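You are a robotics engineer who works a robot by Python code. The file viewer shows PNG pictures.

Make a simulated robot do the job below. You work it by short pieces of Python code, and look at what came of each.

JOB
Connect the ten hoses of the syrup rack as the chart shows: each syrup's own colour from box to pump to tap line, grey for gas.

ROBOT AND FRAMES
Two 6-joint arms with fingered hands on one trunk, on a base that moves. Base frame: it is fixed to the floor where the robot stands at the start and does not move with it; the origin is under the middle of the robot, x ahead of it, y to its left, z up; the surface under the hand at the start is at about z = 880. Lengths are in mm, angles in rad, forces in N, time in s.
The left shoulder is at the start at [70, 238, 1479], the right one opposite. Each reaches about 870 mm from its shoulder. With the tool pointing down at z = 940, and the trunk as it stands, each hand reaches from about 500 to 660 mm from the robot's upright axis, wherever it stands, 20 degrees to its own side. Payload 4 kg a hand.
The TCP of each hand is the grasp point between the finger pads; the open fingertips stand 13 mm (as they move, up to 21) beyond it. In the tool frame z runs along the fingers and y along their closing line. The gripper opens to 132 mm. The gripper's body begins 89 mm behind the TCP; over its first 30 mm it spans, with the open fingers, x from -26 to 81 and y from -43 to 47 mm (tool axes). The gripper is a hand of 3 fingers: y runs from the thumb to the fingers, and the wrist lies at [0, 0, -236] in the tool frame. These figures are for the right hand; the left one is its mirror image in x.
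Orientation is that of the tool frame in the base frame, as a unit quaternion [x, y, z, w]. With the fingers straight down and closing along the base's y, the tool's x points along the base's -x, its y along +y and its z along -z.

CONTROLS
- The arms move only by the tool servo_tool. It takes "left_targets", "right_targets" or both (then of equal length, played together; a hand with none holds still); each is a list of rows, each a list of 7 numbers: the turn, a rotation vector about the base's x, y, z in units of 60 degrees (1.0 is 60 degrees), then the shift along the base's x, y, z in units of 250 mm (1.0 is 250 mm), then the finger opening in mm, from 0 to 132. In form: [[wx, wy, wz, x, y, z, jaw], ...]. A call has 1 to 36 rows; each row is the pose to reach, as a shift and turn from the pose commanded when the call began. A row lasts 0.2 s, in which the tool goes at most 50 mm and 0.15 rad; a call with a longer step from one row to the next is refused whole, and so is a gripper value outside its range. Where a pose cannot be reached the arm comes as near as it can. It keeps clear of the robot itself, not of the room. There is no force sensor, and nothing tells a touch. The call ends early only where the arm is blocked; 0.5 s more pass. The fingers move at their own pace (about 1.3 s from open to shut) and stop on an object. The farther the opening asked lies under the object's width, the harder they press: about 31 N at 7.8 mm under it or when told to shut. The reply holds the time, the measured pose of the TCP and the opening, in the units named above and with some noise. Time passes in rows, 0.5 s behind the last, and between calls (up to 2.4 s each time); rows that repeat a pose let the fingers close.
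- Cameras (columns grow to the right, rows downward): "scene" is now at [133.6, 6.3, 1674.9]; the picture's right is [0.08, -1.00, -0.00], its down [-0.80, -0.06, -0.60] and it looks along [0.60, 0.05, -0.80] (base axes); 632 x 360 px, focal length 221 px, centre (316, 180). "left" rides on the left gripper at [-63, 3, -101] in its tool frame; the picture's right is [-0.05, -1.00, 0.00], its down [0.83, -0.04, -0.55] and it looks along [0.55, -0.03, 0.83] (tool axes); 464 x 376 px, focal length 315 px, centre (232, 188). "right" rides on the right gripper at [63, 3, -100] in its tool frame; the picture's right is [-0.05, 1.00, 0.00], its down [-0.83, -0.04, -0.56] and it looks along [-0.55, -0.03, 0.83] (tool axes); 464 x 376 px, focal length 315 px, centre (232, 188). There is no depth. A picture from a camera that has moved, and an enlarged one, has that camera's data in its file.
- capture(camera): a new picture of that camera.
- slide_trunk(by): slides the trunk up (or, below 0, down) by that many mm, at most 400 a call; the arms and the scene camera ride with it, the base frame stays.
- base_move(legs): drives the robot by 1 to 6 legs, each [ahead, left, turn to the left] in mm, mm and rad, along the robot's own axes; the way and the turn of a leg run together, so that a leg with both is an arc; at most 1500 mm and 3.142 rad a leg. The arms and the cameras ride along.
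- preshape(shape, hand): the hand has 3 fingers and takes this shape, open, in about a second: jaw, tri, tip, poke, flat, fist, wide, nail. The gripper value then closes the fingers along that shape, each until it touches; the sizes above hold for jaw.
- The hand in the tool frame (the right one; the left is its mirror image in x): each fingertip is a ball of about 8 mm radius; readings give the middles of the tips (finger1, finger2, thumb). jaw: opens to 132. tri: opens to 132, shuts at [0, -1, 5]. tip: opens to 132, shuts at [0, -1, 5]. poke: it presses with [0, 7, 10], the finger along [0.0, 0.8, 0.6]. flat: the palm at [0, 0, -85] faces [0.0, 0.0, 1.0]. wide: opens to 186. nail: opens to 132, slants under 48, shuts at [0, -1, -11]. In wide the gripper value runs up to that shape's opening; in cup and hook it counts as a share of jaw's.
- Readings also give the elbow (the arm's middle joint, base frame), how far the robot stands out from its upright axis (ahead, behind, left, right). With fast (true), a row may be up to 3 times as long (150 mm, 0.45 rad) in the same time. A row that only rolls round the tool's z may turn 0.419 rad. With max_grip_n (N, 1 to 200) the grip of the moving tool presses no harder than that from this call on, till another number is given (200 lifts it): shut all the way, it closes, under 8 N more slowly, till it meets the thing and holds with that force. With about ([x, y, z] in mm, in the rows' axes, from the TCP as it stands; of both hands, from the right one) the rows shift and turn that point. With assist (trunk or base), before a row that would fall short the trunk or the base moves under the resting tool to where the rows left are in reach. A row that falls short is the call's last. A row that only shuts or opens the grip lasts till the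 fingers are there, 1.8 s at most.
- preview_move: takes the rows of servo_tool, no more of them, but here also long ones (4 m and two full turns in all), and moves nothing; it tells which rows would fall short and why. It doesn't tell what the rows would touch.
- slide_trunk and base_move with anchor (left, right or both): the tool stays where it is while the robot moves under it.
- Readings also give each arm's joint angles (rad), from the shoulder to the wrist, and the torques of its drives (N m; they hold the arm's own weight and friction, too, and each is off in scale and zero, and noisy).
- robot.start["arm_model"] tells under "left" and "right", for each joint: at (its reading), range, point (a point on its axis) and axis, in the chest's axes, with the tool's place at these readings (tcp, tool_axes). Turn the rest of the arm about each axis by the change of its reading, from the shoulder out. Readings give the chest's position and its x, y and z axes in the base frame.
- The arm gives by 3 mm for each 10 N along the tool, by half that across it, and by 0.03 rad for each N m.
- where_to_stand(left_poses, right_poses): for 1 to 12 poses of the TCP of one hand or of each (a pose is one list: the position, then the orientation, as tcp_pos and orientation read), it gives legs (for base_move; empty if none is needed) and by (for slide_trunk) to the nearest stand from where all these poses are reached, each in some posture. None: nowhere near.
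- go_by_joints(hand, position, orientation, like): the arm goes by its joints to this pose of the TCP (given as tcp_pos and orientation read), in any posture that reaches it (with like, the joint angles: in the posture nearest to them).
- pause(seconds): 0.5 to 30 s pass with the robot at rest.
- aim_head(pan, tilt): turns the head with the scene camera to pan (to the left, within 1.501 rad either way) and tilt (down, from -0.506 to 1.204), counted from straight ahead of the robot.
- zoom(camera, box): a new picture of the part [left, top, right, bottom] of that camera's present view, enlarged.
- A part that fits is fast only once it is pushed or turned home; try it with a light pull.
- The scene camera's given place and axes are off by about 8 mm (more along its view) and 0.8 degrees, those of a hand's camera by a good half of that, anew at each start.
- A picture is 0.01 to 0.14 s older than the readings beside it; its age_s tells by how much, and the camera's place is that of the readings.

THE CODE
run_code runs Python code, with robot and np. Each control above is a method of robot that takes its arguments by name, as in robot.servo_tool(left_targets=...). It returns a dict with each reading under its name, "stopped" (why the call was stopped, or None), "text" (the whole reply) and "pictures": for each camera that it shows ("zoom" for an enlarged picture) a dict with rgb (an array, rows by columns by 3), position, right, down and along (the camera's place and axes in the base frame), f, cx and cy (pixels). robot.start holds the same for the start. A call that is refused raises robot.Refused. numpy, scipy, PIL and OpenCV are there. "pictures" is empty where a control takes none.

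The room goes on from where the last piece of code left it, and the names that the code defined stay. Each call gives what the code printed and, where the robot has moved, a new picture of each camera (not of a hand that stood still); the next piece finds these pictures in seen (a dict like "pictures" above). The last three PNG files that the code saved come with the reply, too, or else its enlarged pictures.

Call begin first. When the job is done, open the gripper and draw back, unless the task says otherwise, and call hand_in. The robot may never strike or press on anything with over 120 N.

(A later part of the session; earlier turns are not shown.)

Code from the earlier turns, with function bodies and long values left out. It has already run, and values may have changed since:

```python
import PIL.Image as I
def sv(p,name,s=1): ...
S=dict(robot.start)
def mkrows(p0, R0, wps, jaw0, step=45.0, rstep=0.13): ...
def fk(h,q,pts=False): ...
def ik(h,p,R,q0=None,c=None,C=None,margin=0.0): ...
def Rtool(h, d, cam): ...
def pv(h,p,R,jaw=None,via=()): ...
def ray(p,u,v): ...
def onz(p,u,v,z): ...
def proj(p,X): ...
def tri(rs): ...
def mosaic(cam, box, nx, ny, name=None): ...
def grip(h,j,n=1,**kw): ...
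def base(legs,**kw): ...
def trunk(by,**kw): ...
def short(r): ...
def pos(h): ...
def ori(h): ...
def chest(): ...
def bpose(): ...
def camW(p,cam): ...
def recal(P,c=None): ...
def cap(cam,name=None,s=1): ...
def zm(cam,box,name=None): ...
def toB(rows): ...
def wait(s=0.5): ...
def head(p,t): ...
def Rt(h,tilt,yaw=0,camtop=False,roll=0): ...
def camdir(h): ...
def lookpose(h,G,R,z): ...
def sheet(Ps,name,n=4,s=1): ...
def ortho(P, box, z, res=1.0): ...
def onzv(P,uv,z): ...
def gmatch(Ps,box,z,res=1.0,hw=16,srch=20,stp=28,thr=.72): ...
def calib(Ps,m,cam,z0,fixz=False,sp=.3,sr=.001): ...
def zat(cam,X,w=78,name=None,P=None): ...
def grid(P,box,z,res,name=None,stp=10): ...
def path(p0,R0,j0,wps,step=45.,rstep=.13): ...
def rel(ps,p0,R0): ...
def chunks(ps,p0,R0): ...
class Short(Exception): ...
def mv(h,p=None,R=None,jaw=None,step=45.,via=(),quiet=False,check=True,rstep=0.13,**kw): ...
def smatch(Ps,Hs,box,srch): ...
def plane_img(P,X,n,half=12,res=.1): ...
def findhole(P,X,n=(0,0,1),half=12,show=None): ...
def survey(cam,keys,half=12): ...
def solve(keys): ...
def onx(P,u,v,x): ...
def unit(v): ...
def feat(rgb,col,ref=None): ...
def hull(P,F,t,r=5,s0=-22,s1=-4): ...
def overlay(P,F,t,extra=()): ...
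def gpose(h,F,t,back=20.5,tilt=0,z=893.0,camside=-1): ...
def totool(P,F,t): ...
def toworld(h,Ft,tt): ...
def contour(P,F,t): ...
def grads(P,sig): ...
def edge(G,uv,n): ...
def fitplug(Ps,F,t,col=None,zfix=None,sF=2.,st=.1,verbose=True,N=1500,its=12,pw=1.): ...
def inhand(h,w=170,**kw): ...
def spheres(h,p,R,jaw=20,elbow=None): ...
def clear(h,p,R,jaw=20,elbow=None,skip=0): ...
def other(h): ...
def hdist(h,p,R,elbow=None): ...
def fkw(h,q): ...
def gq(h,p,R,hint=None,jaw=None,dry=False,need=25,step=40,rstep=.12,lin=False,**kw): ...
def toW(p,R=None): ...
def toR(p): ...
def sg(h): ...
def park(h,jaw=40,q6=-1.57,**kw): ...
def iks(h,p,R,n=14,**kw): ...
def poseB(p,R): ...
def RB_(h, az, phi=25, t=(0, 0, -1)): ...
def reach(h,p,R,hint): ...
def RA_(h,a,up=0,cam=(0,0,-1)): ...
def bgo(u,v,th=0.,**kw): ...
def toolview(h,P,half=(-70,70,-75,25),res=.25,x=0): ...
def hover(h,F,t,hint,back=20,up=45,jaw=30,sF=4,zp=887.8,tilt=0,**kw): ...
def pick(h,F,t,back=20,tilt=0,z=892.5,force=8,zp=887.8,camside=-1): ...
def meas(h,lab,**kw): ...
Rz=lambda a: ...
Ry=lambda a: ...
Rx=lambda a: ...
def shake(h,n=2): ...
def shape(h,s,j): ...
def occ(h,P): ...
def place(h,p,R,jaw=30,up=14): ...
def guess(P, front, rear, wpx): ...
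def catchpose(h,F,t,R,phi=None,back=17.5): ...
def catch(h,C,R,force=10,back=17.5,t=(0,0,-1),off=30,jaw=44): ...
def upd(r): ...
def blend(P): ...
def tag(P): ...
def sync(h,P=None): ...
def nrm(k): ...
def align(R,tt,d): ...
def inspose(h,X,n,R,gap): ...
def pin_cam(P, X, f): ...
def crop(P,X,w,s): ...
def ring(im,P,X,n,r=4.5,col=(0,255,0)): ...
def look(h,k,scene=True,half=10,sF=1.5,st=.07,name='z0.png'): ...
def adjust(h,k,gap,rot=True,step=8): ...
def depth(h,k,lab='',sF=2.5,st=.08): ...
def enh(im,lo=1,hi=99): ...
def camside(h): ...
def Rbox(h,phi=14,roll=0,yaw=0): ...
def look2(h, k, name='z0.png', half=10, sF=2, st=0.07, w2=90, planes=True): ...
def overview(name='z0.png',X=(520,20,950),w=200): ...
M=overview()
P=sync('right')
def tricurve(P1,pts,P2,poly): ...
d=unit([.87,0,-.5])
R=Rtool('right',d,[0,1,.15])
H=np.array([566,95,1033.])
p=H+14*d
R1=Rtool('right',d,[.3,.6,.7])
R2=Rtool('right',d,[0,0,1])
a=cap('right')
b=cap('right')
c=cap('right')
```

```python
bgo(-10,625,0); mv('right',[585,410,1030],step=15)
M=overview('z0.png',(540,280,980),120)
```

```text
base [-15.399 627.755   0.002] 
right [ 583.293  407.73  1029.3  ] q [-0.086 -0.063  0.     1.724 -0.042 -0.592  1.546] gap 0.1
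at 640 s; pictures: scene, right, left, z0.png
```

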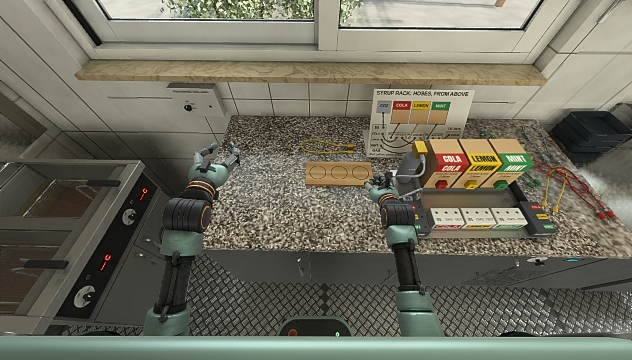

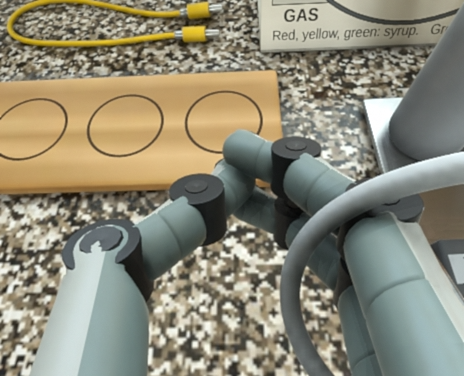

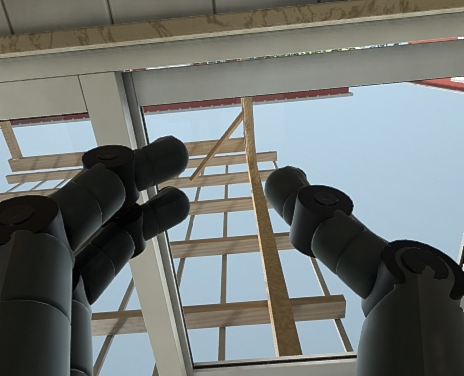

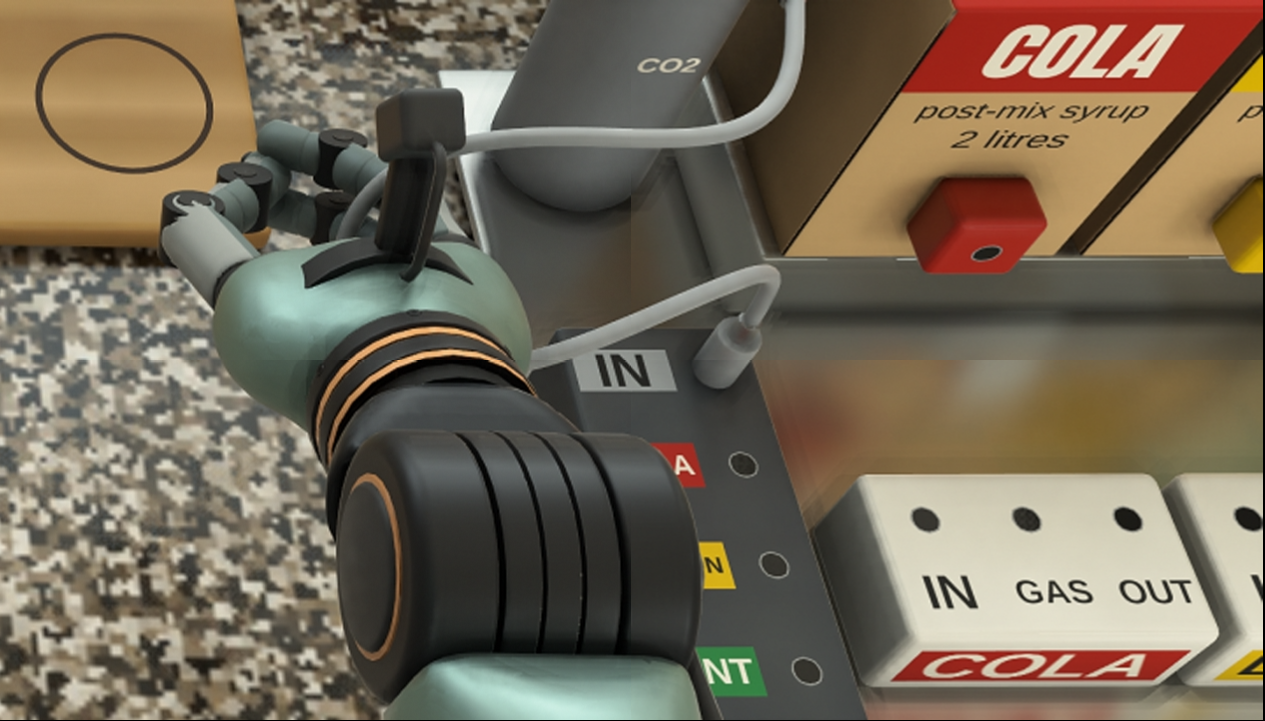

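```python
mv('right',[630,400,975],step=15)
grip('right',125,max_grip_n=20)
mv('right',pos('right')+[-110,0,55],step=12)
a=cap('right')
mv('right',[490,400,1130],step=25,jaw=40)
M=overview('z0.png',(540,280,980),140)
```

```text
right [630.23  398.597 974.2  ] q [ 0.087 -0.026  0.     1.361 -0.03  -0.403  1.574] gap 0.1
right [ 518.258  400.109 1031.   ] q [-0.283 -0.047  0.     1.908 -0.012 -0.581  1.532] gap 124.4
right [ 493.648  395.995 1127.4  ] q [-0.337 -0.059  0.     2.265  0.    -0.888  1.51 ] gap 55.4
at 650 s; pictures: scene, right, z0.png
```

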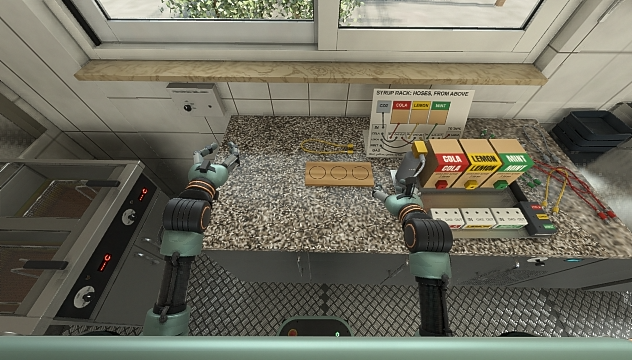

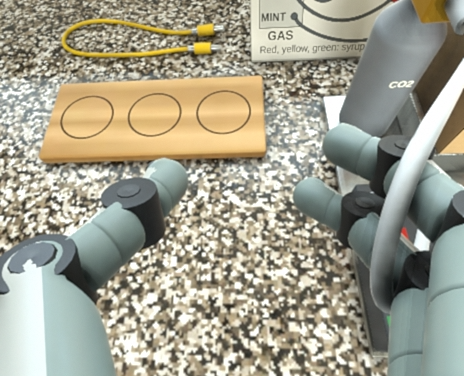

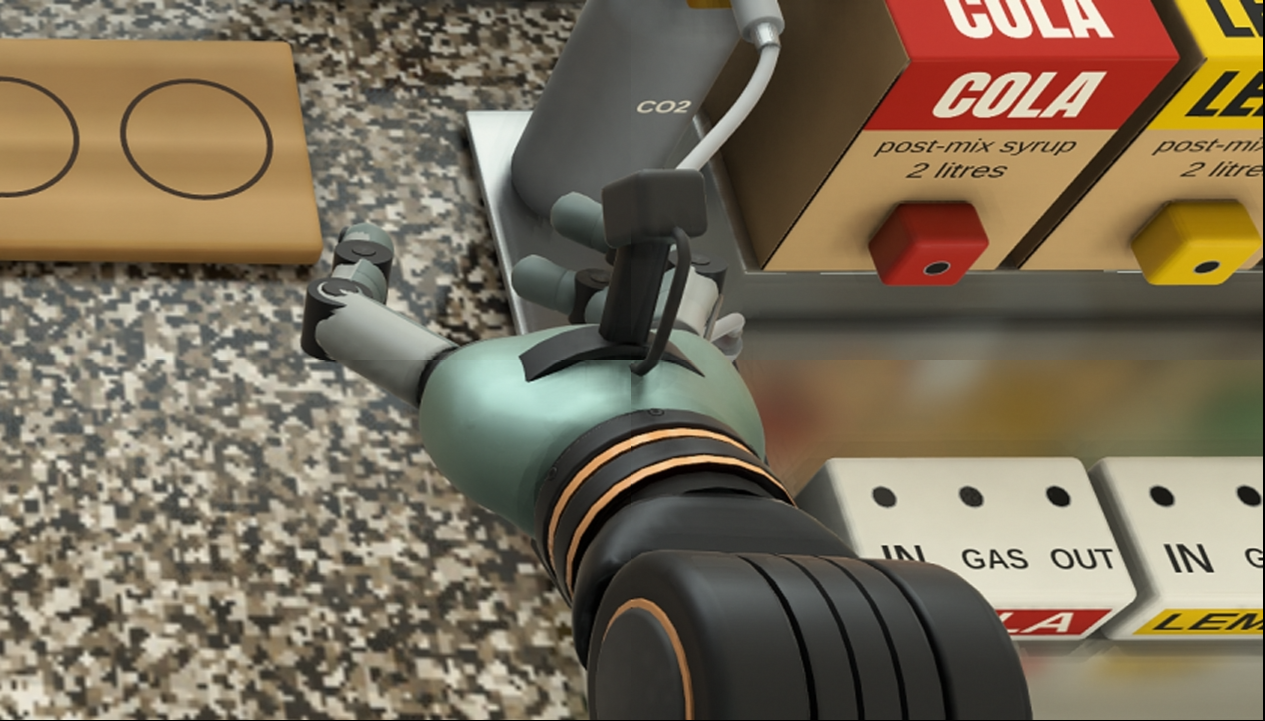

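```python
mv('right',[540,390,1080],step=20,jaw=125)
R=Rtool('right',[.15,-.12,-1],[1,0,0])
mv('right',[590,400,990],R,step=15,jaw=132)
M=overview('z0.png',(560,300,980),140)
```

```text
right [ 537.871  394.917 1081.5  ] q [-0.22  -0.031  0.     2.016 -0.009 -0.75   1.546] gap 126.4
right [589.623 398.87  991.1  ] q [ 0.499 -0.084  0.     1.201 -0.197 -1.559  1.59 ] gap 131.6
at 653 s; pictures: scene, right, z0.png
```

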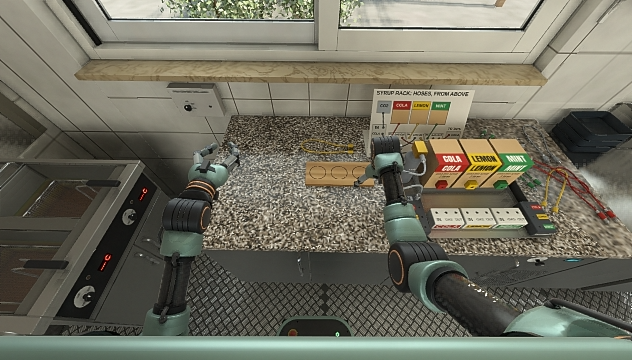

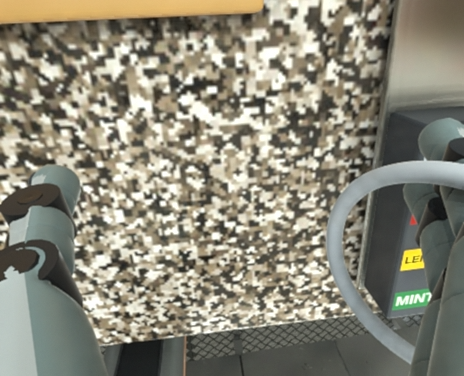

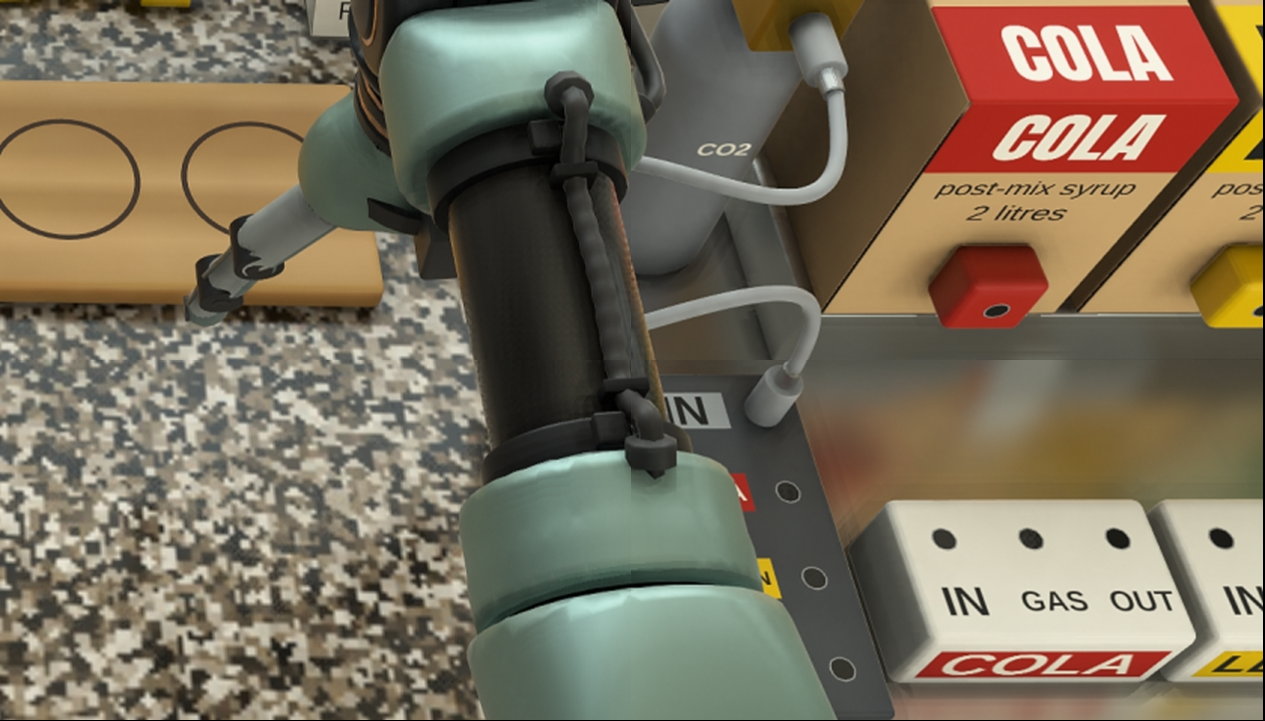

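```python
ims=[]
mv('right',[600,390,1045],step=12); ims.append(cap('right'))
mv('right',[600,385,1100],Rtool('right',[.35,-.05,-1],[1,0,0]),step=12); ims.append(cap('right'))
sheet(ims,'z1.png',2)
M=overview('z0.png',(560,300,1000),140)
```

```text
right [ 599.702  389.994 1045.2  ] q [ 0.552 -0.068  0.     1.29  -0.183 -1.696  1.562] gap 131.1
right [ 599.177  383.188 1100.8  ] q [ 0.452 -0.023  0.     1.6   -0.072 -1.71   1.546] gap 131.4
at 656 s; pictures: scene, right, z1.png, z0.png
```

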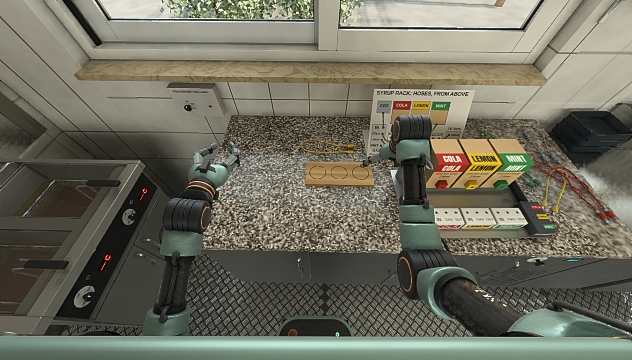

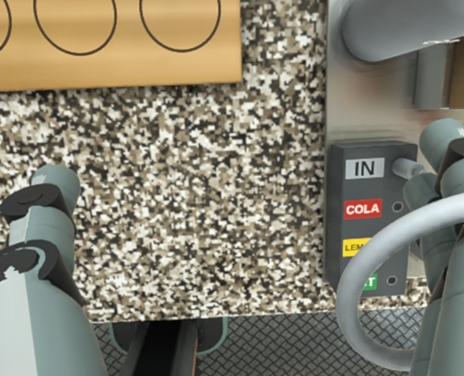

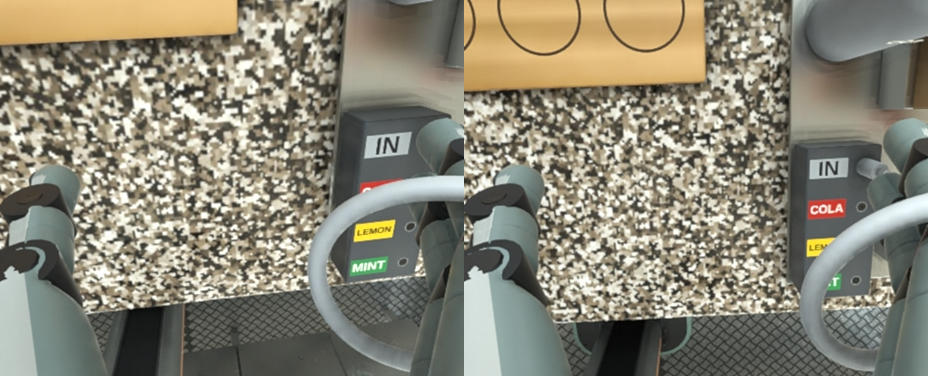

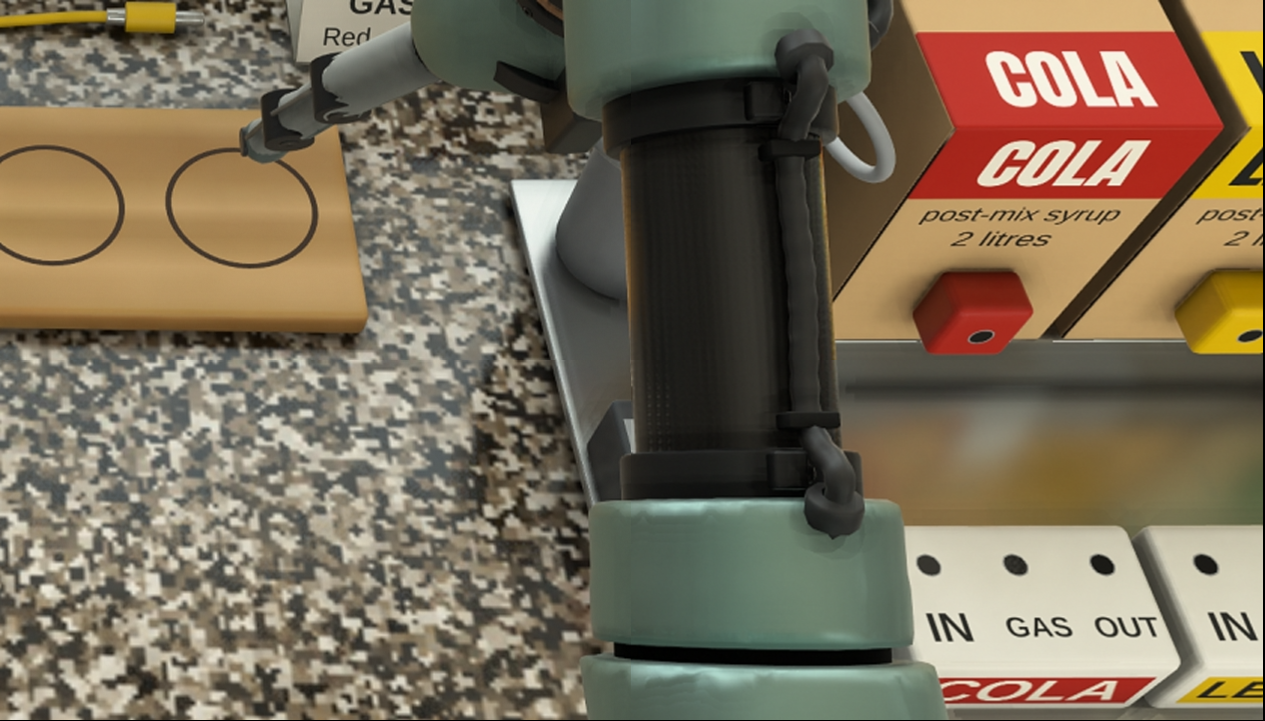

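```python
gq('left',[520,680,1130],RA_('left',80,0,(0,0,1)),hint=[.2,0,0,1.7,1.5,-1.4,.3],jaw=100)
P=sync('left'); Z=zat('left',[590,300,1090],230,'z0.png',P=P)
```

```text
left [ 522.014  680.805 1130.4  ] q [ 0.243  0.117  0.     1.278  1.691 -1.428 -0.051] gap 97.9
at 664 s; pictures: scene, left, z0.png
```

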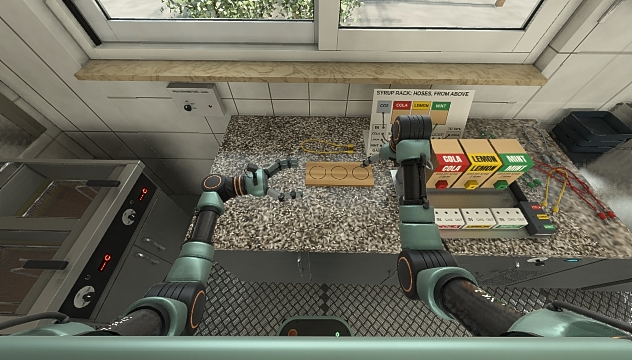

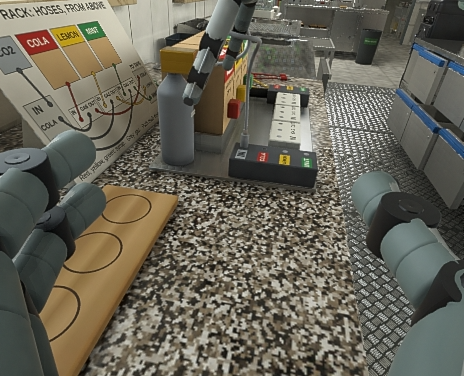

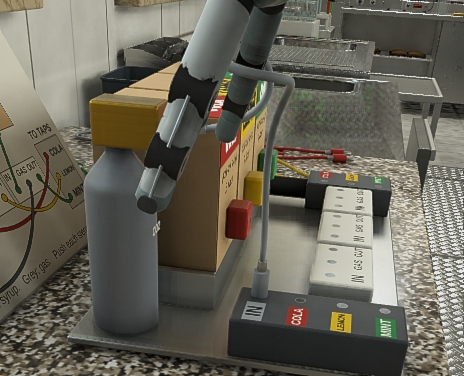

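```python
park('left',jaw=30)
mv('right',[595,400,1020],Rtool('right',[.15,-.1,-1],[1,0,0]),step=20)
bgo(0,860,0,anchor='right')
R=Rtool('right',[.1,-.7,-.7],[1,0,0])
mv('right',[600,370,990],R,step=15); ims=[cap('right')]
mv('right',[600,430,1030],step=10); ims.append(cap('right'))
sheet(ims,'z1.png',2)
M=overview('z0.png',(560,300,1000),140)
```

```text
left [ 555.126  885.749 1224.5  ] q [-0.206  0.145  0.     2.211 -0.01  -0.606 -1.571] gap 30.7
right [ 595.13   401.501 1017.7  ] q [ 0.524 -0.084  0.     1.25  -0.178 -1.632  1.58 ] gap 131.0
base [  6.334 856.29   -0.009] 
right [600.758 368.935 990.   ] q [ 0.562  0.154  0.     0.878 -0.663 -1.307  1.587] gap 131.4
right [ 598.874  430.075 1030.   ] q [ 0.517  0.047  0.     1.098 -0.735 -1.48   1.522] gap 131.4
at 682 s; pictures: scene, right, left, z1.png, z0.png
```

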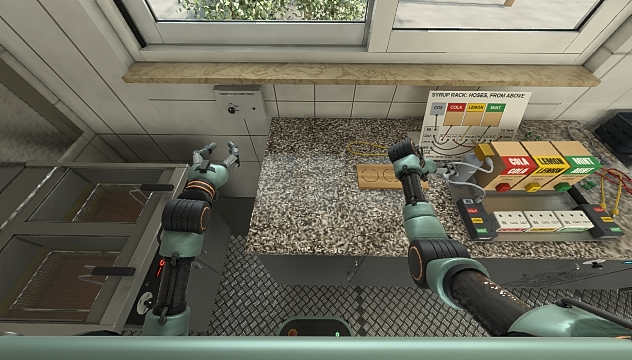

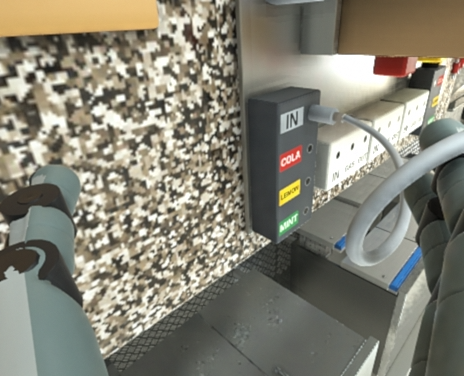

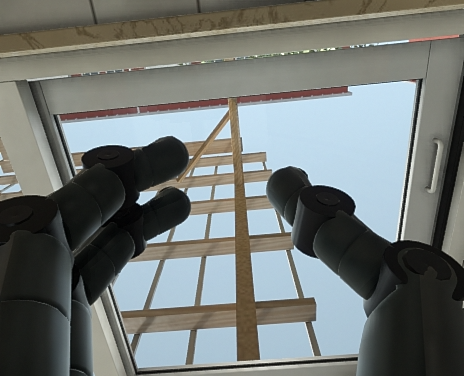

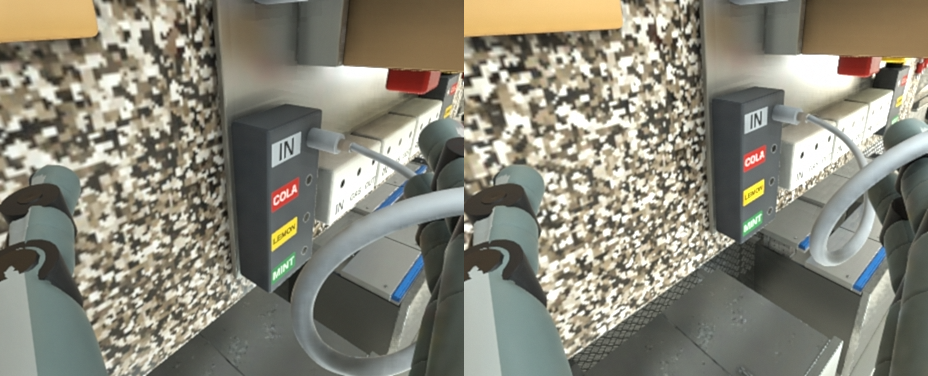

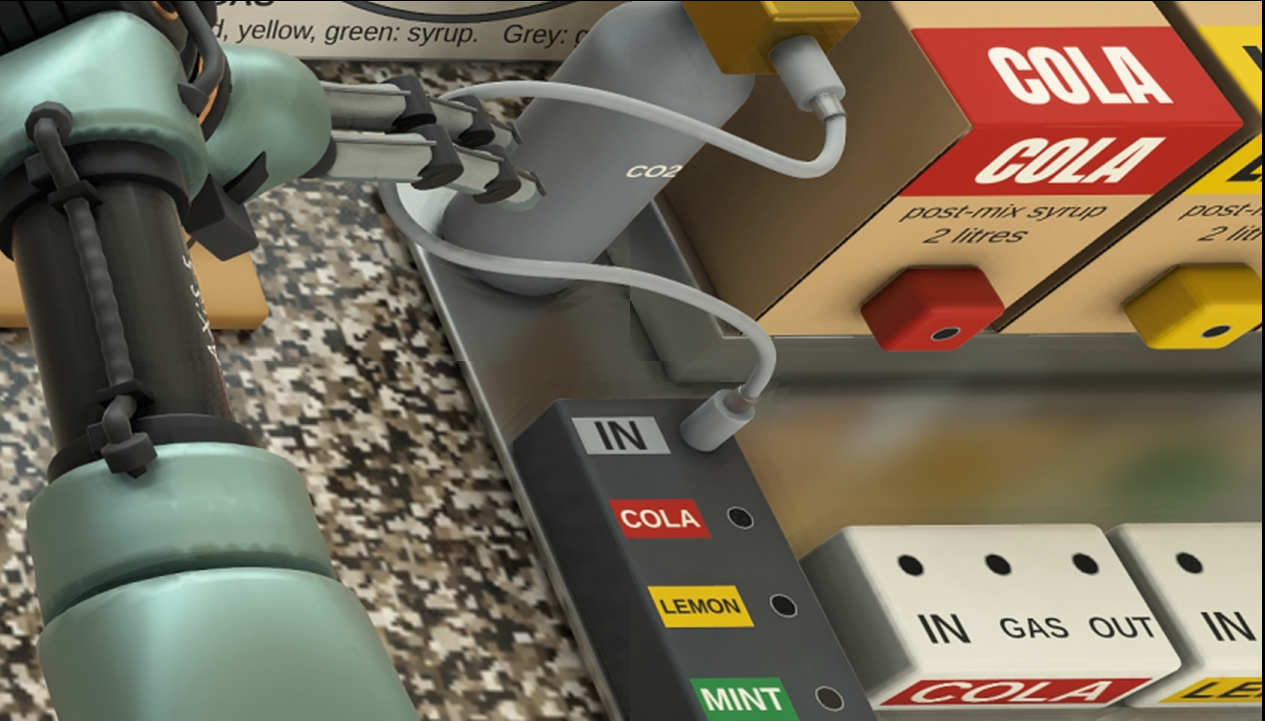

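```python
mv('right',[600,475,1085],step=10); ims=[cap('right')]
mv('right',[590,500,1140],Rtool('right',[.45,-.5,-.7],[1,0,0]),step=15); ims.append(cap('right'))
sheet(ims,'z1.png',2)
M=overview('z0.png',(560,300,1000),140)
```

```text
right [ 602.024  474.561 1085.4  ] q [ 0.524 -0.049  0.     1.257 -0.822 -1.625  1.429] gap 131.5
right [ 586.386  501.192 1140.7  ] q [ 0.272 -0.016  0.     1.826 -0.557 -1.524  1.267] gap 131.5
at 686 s; pictures: scene, right, z1.png, z0.png
```

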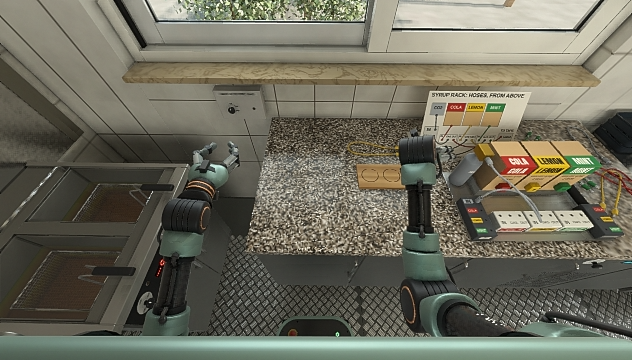

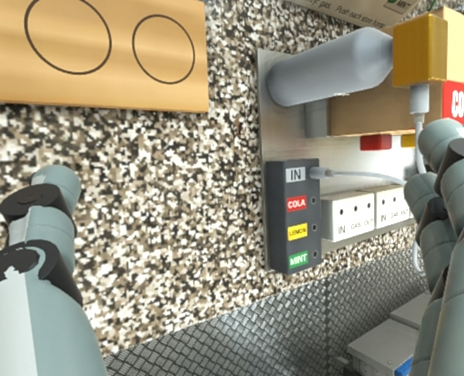

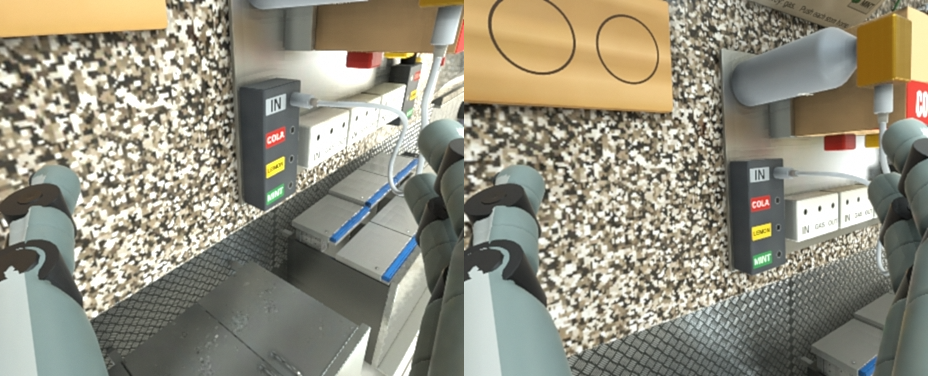

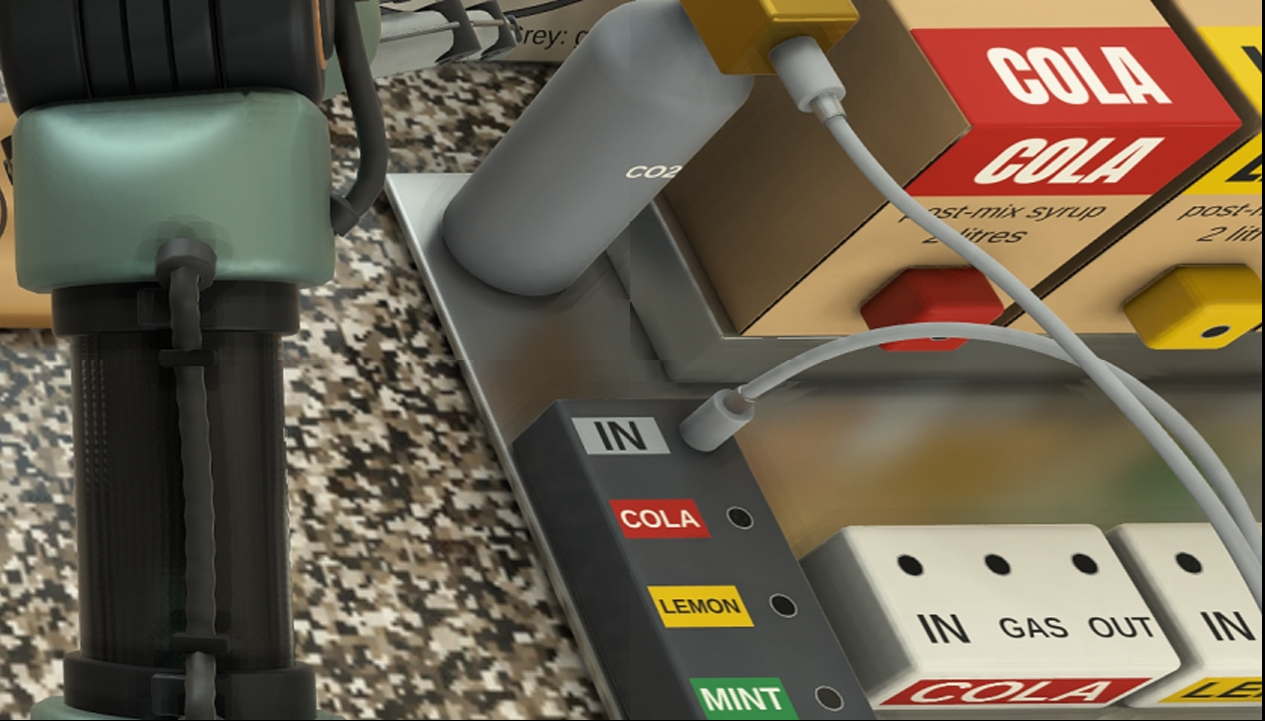

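```python
MA=overview('z0.png',(500,180,1020),170)
park('right',q6=1.4,jaw=30)
bgo(-60,60,0)
MB=overview('z1.png',(500,180,1020),170)
```

```text
right [ 572.365  595.374 1226.2  ] q [-0.201  0.162  0.     2.206 -0.002 -0.606  1.414] gap 30.8
base [-64.176  76.074  -0.008]
at 693 s; pictures: scene, right, left, z0.png, z1.png
```

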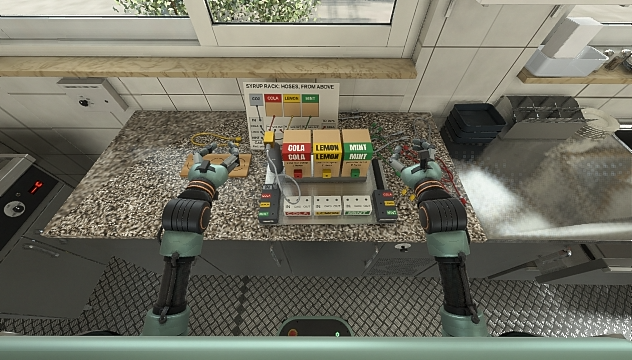

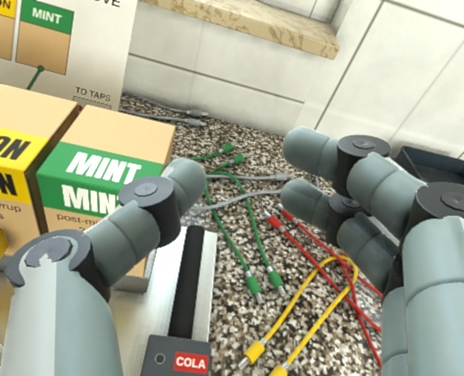

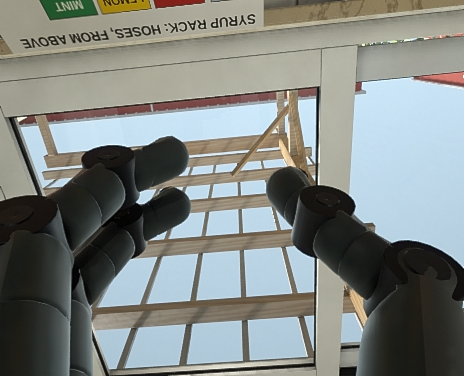

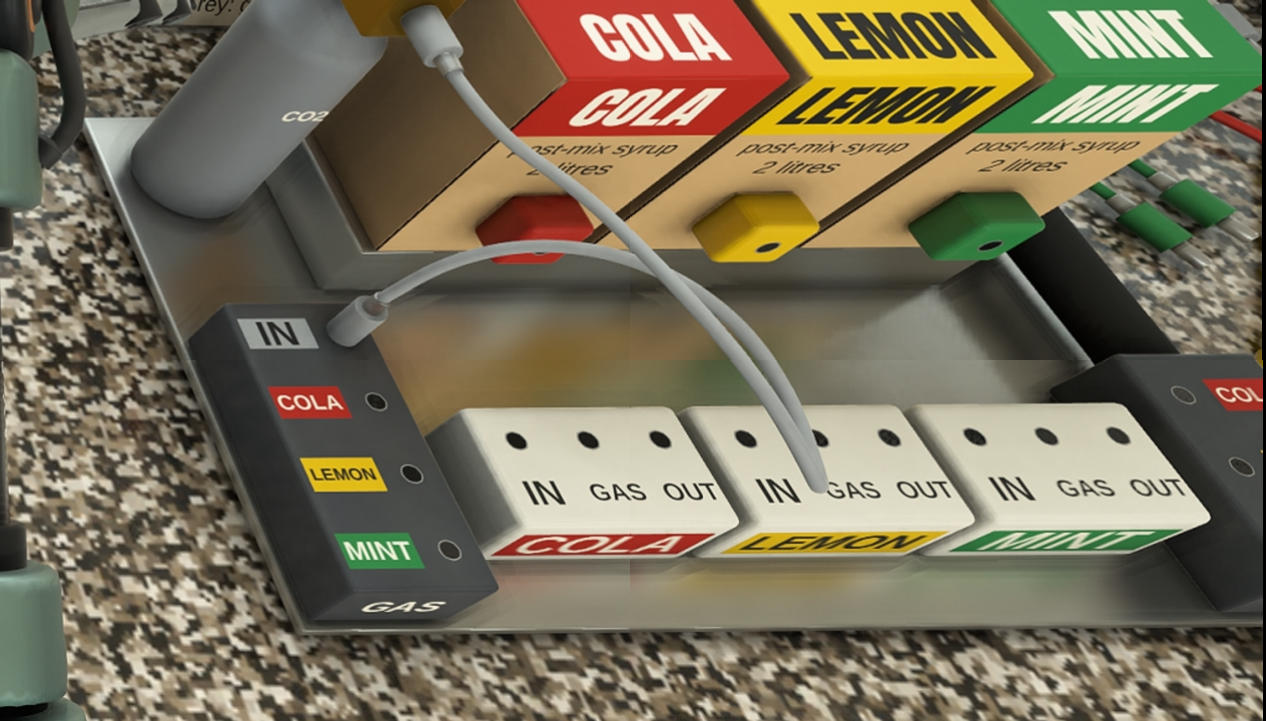

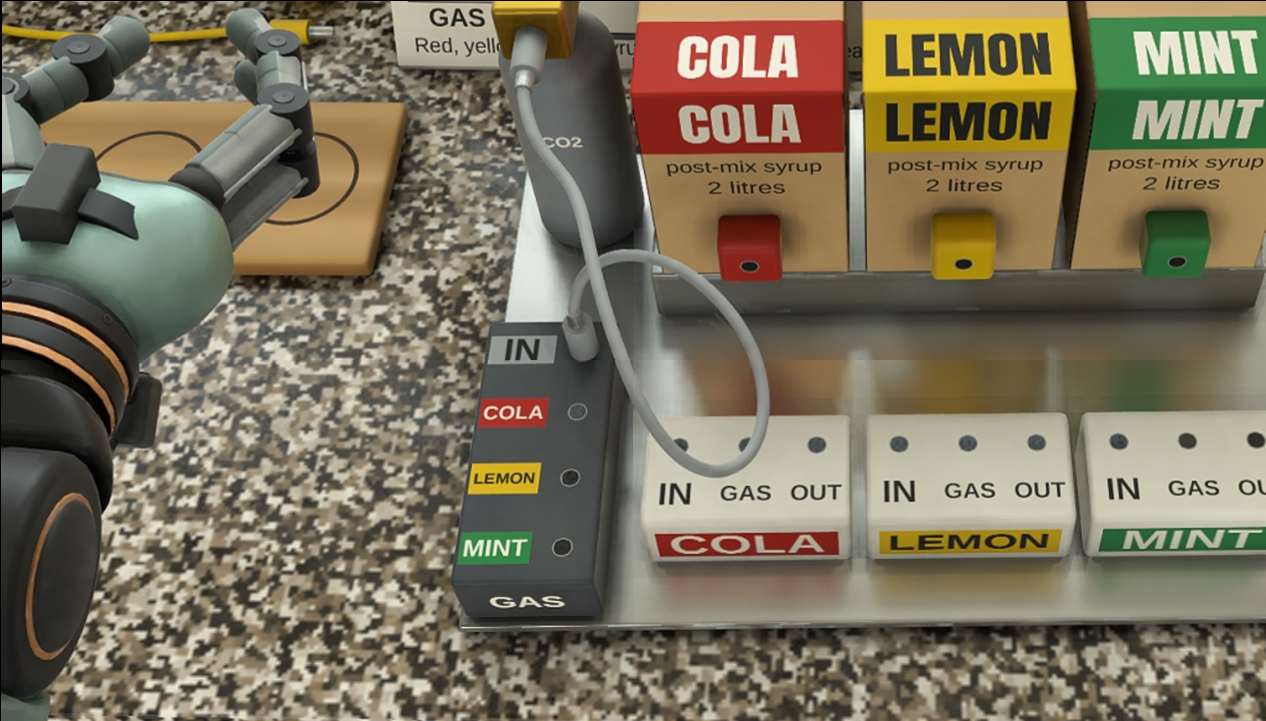

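```python
tricurve(MB,[(530,120),(580,215),(615,345),(665,440),(715,470)],MA,[(450,70),(500,130),(590,200),(660,265),(740,350),(790,430),(822,490)]);
tricurve(MB,[(580,285),(630,256),(700,283),(755,360),(760,425)],MA,[(380,302),(450,260),(550,246),(650,268),(730,315),(790,390),(820,450),(822,490)]);
```

```text
(530, 120) [ 607.48   233.054 1072.216] 0.03
(580, 215) [ 550.885  203.235 1068.504] 0.01
(615, 345) [ 477.319  180.059 1067.977] 0.04
(665, 440) [ 440.899  157.595 1045.965] 0.02
(715, 470) [ 437.071  136.962 1025.668] 0.17
(580, 285) [ 504.172  197.081 1076.86 ] 0.06
(630, 256) [ 561.291  186.864 1021.127] 0.39
(700, 283) [ 539.76   149.828 1027.968] 0.09
(755, 360) [ 498.736  121.623 1022.12 ] 0.16
(760, 425) [ 464.833  118.144 1018.436] 0.1
at 693 s; pictures: none, as the robot has not moved
```

```python
def rest(h,jaw=30,q6=None,**kw):
    q6=S[h+'_joint angles'][6] if q6 is None else q6
    q=[-.35,.45,0,2.3,0,-.3,float(np.clip(q6,-1.6,1.6))]; p,R,_=fkw(h,q); return gq(h,p,R,hint=q,jaw=jaw,**kw)
rest('left'); rest('right')
bgo(0,-400,0)
M=overview(None,(780,-330,880),210)
grid(M,[450,1130,-620,0],884,0.55,'z0.png',50);
```

```text
left [ 465.547  320.992 1279.5  ] q [-0.354  0.463  0.     2.309 -0.009 -0.307 -1.557] gap 30.7
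right [ 460.69  -186.097 1277.2  ] q [-0.358  0.468  0.     2.3   -0.019 -0.293  1.445] gap 30.8
base [  -3.162 -403.764    0.   ]
at 699 s; pictures: scene, right, left, z0.png
```

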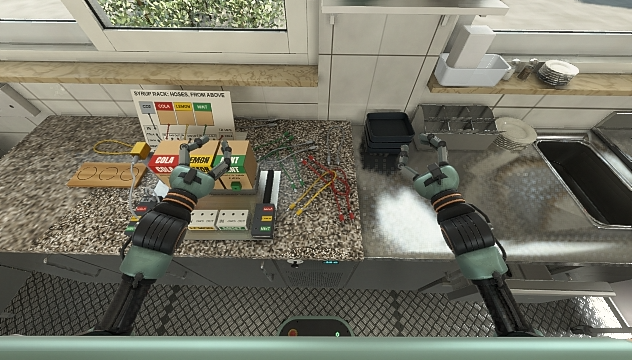

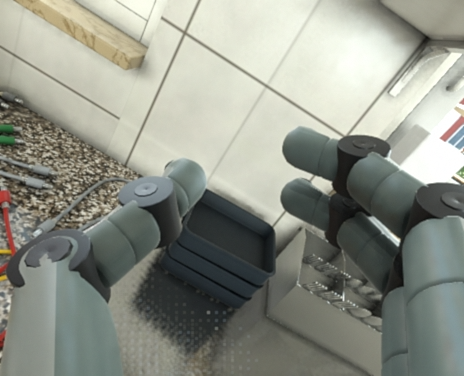

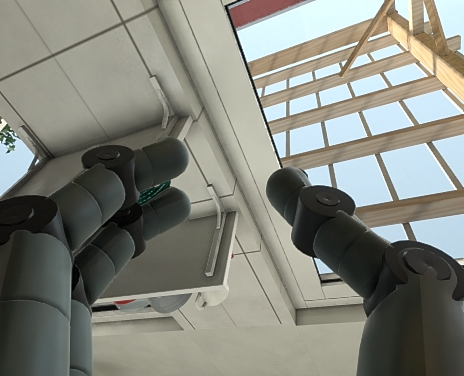

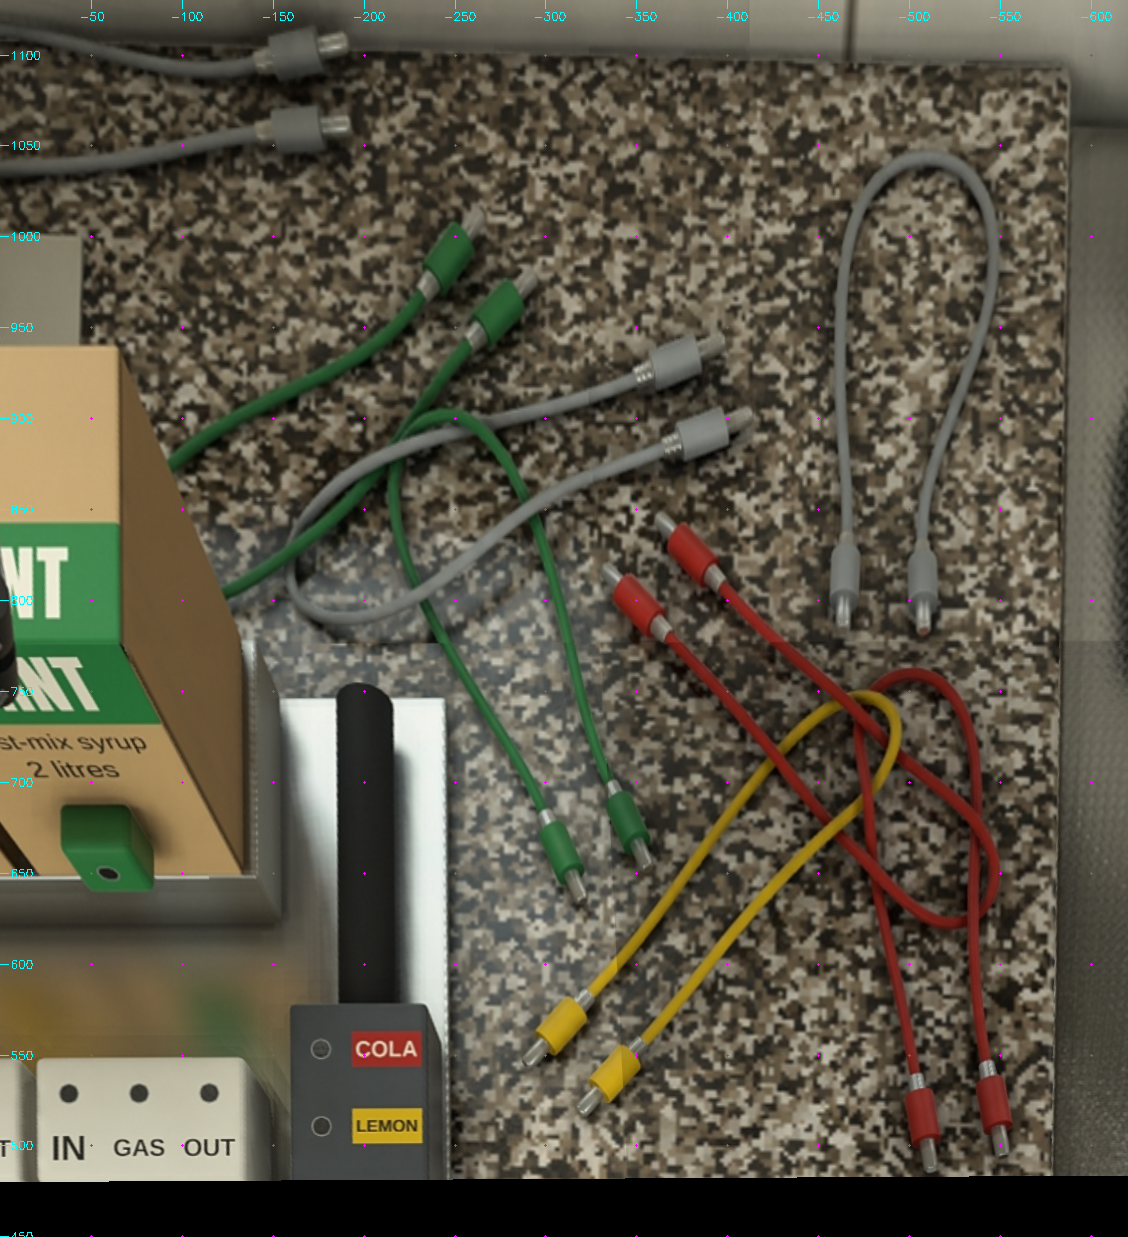

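```python
bgo(70,-540,0)
trunk(-70)
F,t,im=hover('left',np.array([651,-314,887.8]),unit([-.92,-.39,0]),[.5,0,0,1.0,0,-1.5,1.9],sF=4,jaw=28)
I.fromarray(im).save('z0.png')
```

```text
base [  69.473 -539.843    0.001] 
chest [159.8, -518.8, 1411.3] None
left q1 [ 0.632 -0.015  0.     1.043 -0.012 -1.676  1.976] rows 40 clear (1.4, 'boxes', 10) hands 391.7 min [ 609.287 -306.194  929.832] max [ 701.847 -186.379 1197.791]
Traceback (most recent call last):
  File "code98", line 4, in <module>
    F,t,im=hover('left',np.array([651,-314,887.8]),unit([-.92,-.39,0]),[.5,0,0,1.0,0,-1.5,1.9],sF=4,jaw=28)
           ~~~~~^^^^^^^^^^^^^^^^^^^^^^^^^^^^^^^^^^^^^^^^^^^^^^^^^^^^^^^^^^^^^^^^^^^^^^^^^^^^^^^^^^^^^^^^^^^
  File "code52", line 6, in hover
    gq(h,p+[0,0,up],R,hint=hint,jaw=jaw,**kw)
    ~~^^^^^^^^^^^^^^^^^^^^^^^^^^^^^^^^^^^^^^^
  File "code31", line 50, in gq
    if cl[0]<need or hd<15: raise Short('clearance')
                            ^^^^^^^^^^^^^^^^^^^^^^^^
Short: clearance
at 702 s; pictures: scene, right, left
```

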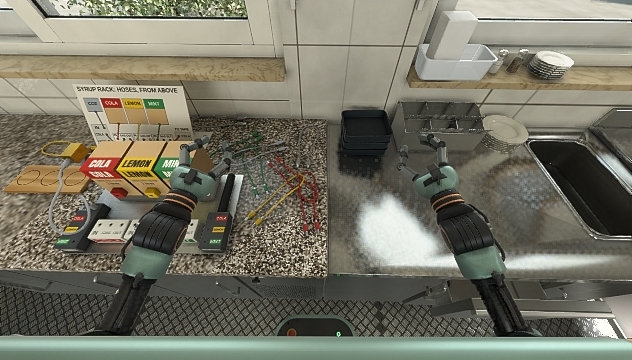

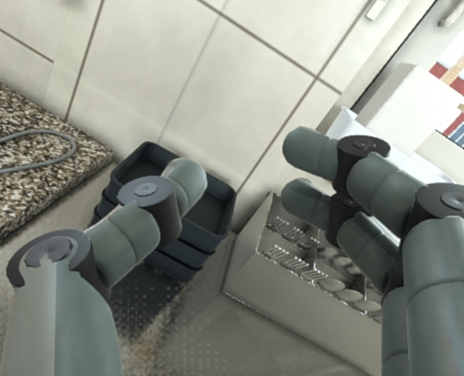

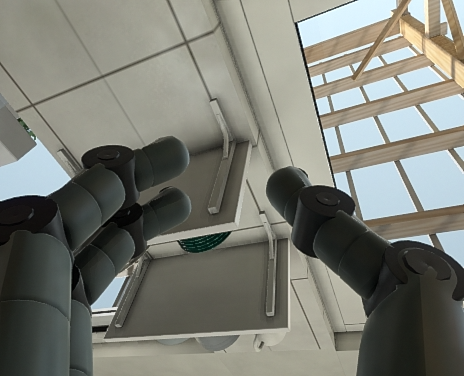

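```python
gq('left',[620,-310,1080],Rt('left',45,0,True),hint=[0,0,0,2,0,-1.2,1.57],lin=True)
F,t,im=hover('left',np.array([651,-314,887.8]),unit([-.92,-.39,0]),[.5,0,0,1.0,0,-1.5,1.9],sF=4,jaw=28,lin=True)
I.fromarray(im).save('z0.png')
```

```text
left [ 619.058 -312.019 1080.4  ] q [ 0.012 -0.068  0.     2.168 -0.047 -1.391  1.531] gap 30.7
left [ 668.64  -304.663  936.8  ] q [ 0.616 -0.01   0.     1.072 -0.009 -1.689  1.972] gap 26.6
plug F [ 647.031 -312.831  887.826] t [-0.917 -0.398  0.009] score 41.4
at 713 s; pictures: scene, left, z0.png
```

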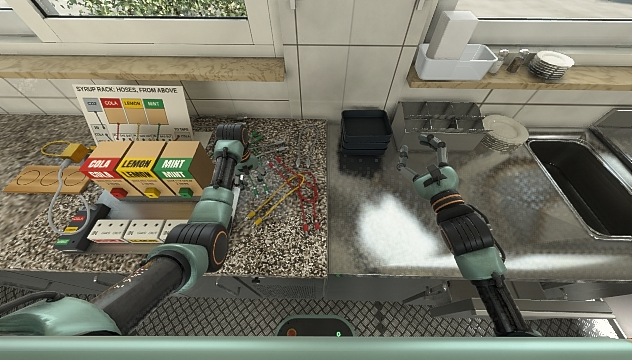

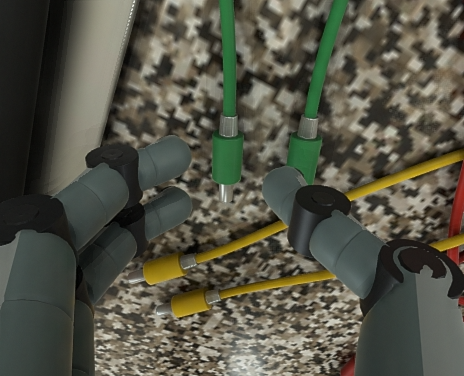

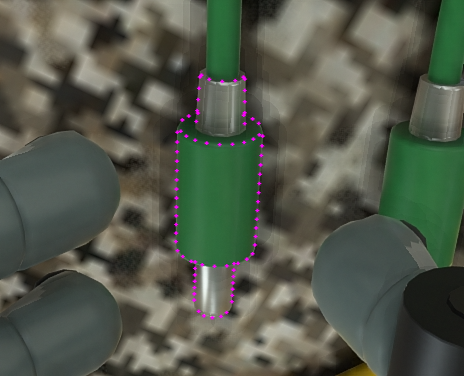

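```python
pick('left',F,t,back=20,z=892.5,force=12)
mv('left',pos('left')+[0,0,30],step=10,quiet=True)
mv('left',[520,-320,925],step=25,quiet=True)
bgo(5,-545,0)
print(S['left_finger_gap'])
p=pos('left'); p[2]=895
F,t=place('left',p,ori('left'),jaw=30,up=45)
M=overview(None,(700,-350,880),210)
grid(M,[380,1050,-620,-100],884,0.7,'z0.png',50);
```

```text
plug F [ 647.772 -312.15   887.781] t [-0.918 -0.396  0.028] score 38.3
down [ 666.434 -306.348  894.308] want [ 666.136 -304.229  892.5  ]
gap 10.2 [[-11.5, 11.4, 4.5], [12.5, 13.1, 4.8], [0.0, -13.4, 3.7]]
base [   5.835 -546.987   -0.001] 
9.9
plug F [ 433.611 -330.069  887.895] t [-0.968 -0.251  0.012] score 44.4
at 727 s; pictures: scene, right, left, z0.png
```

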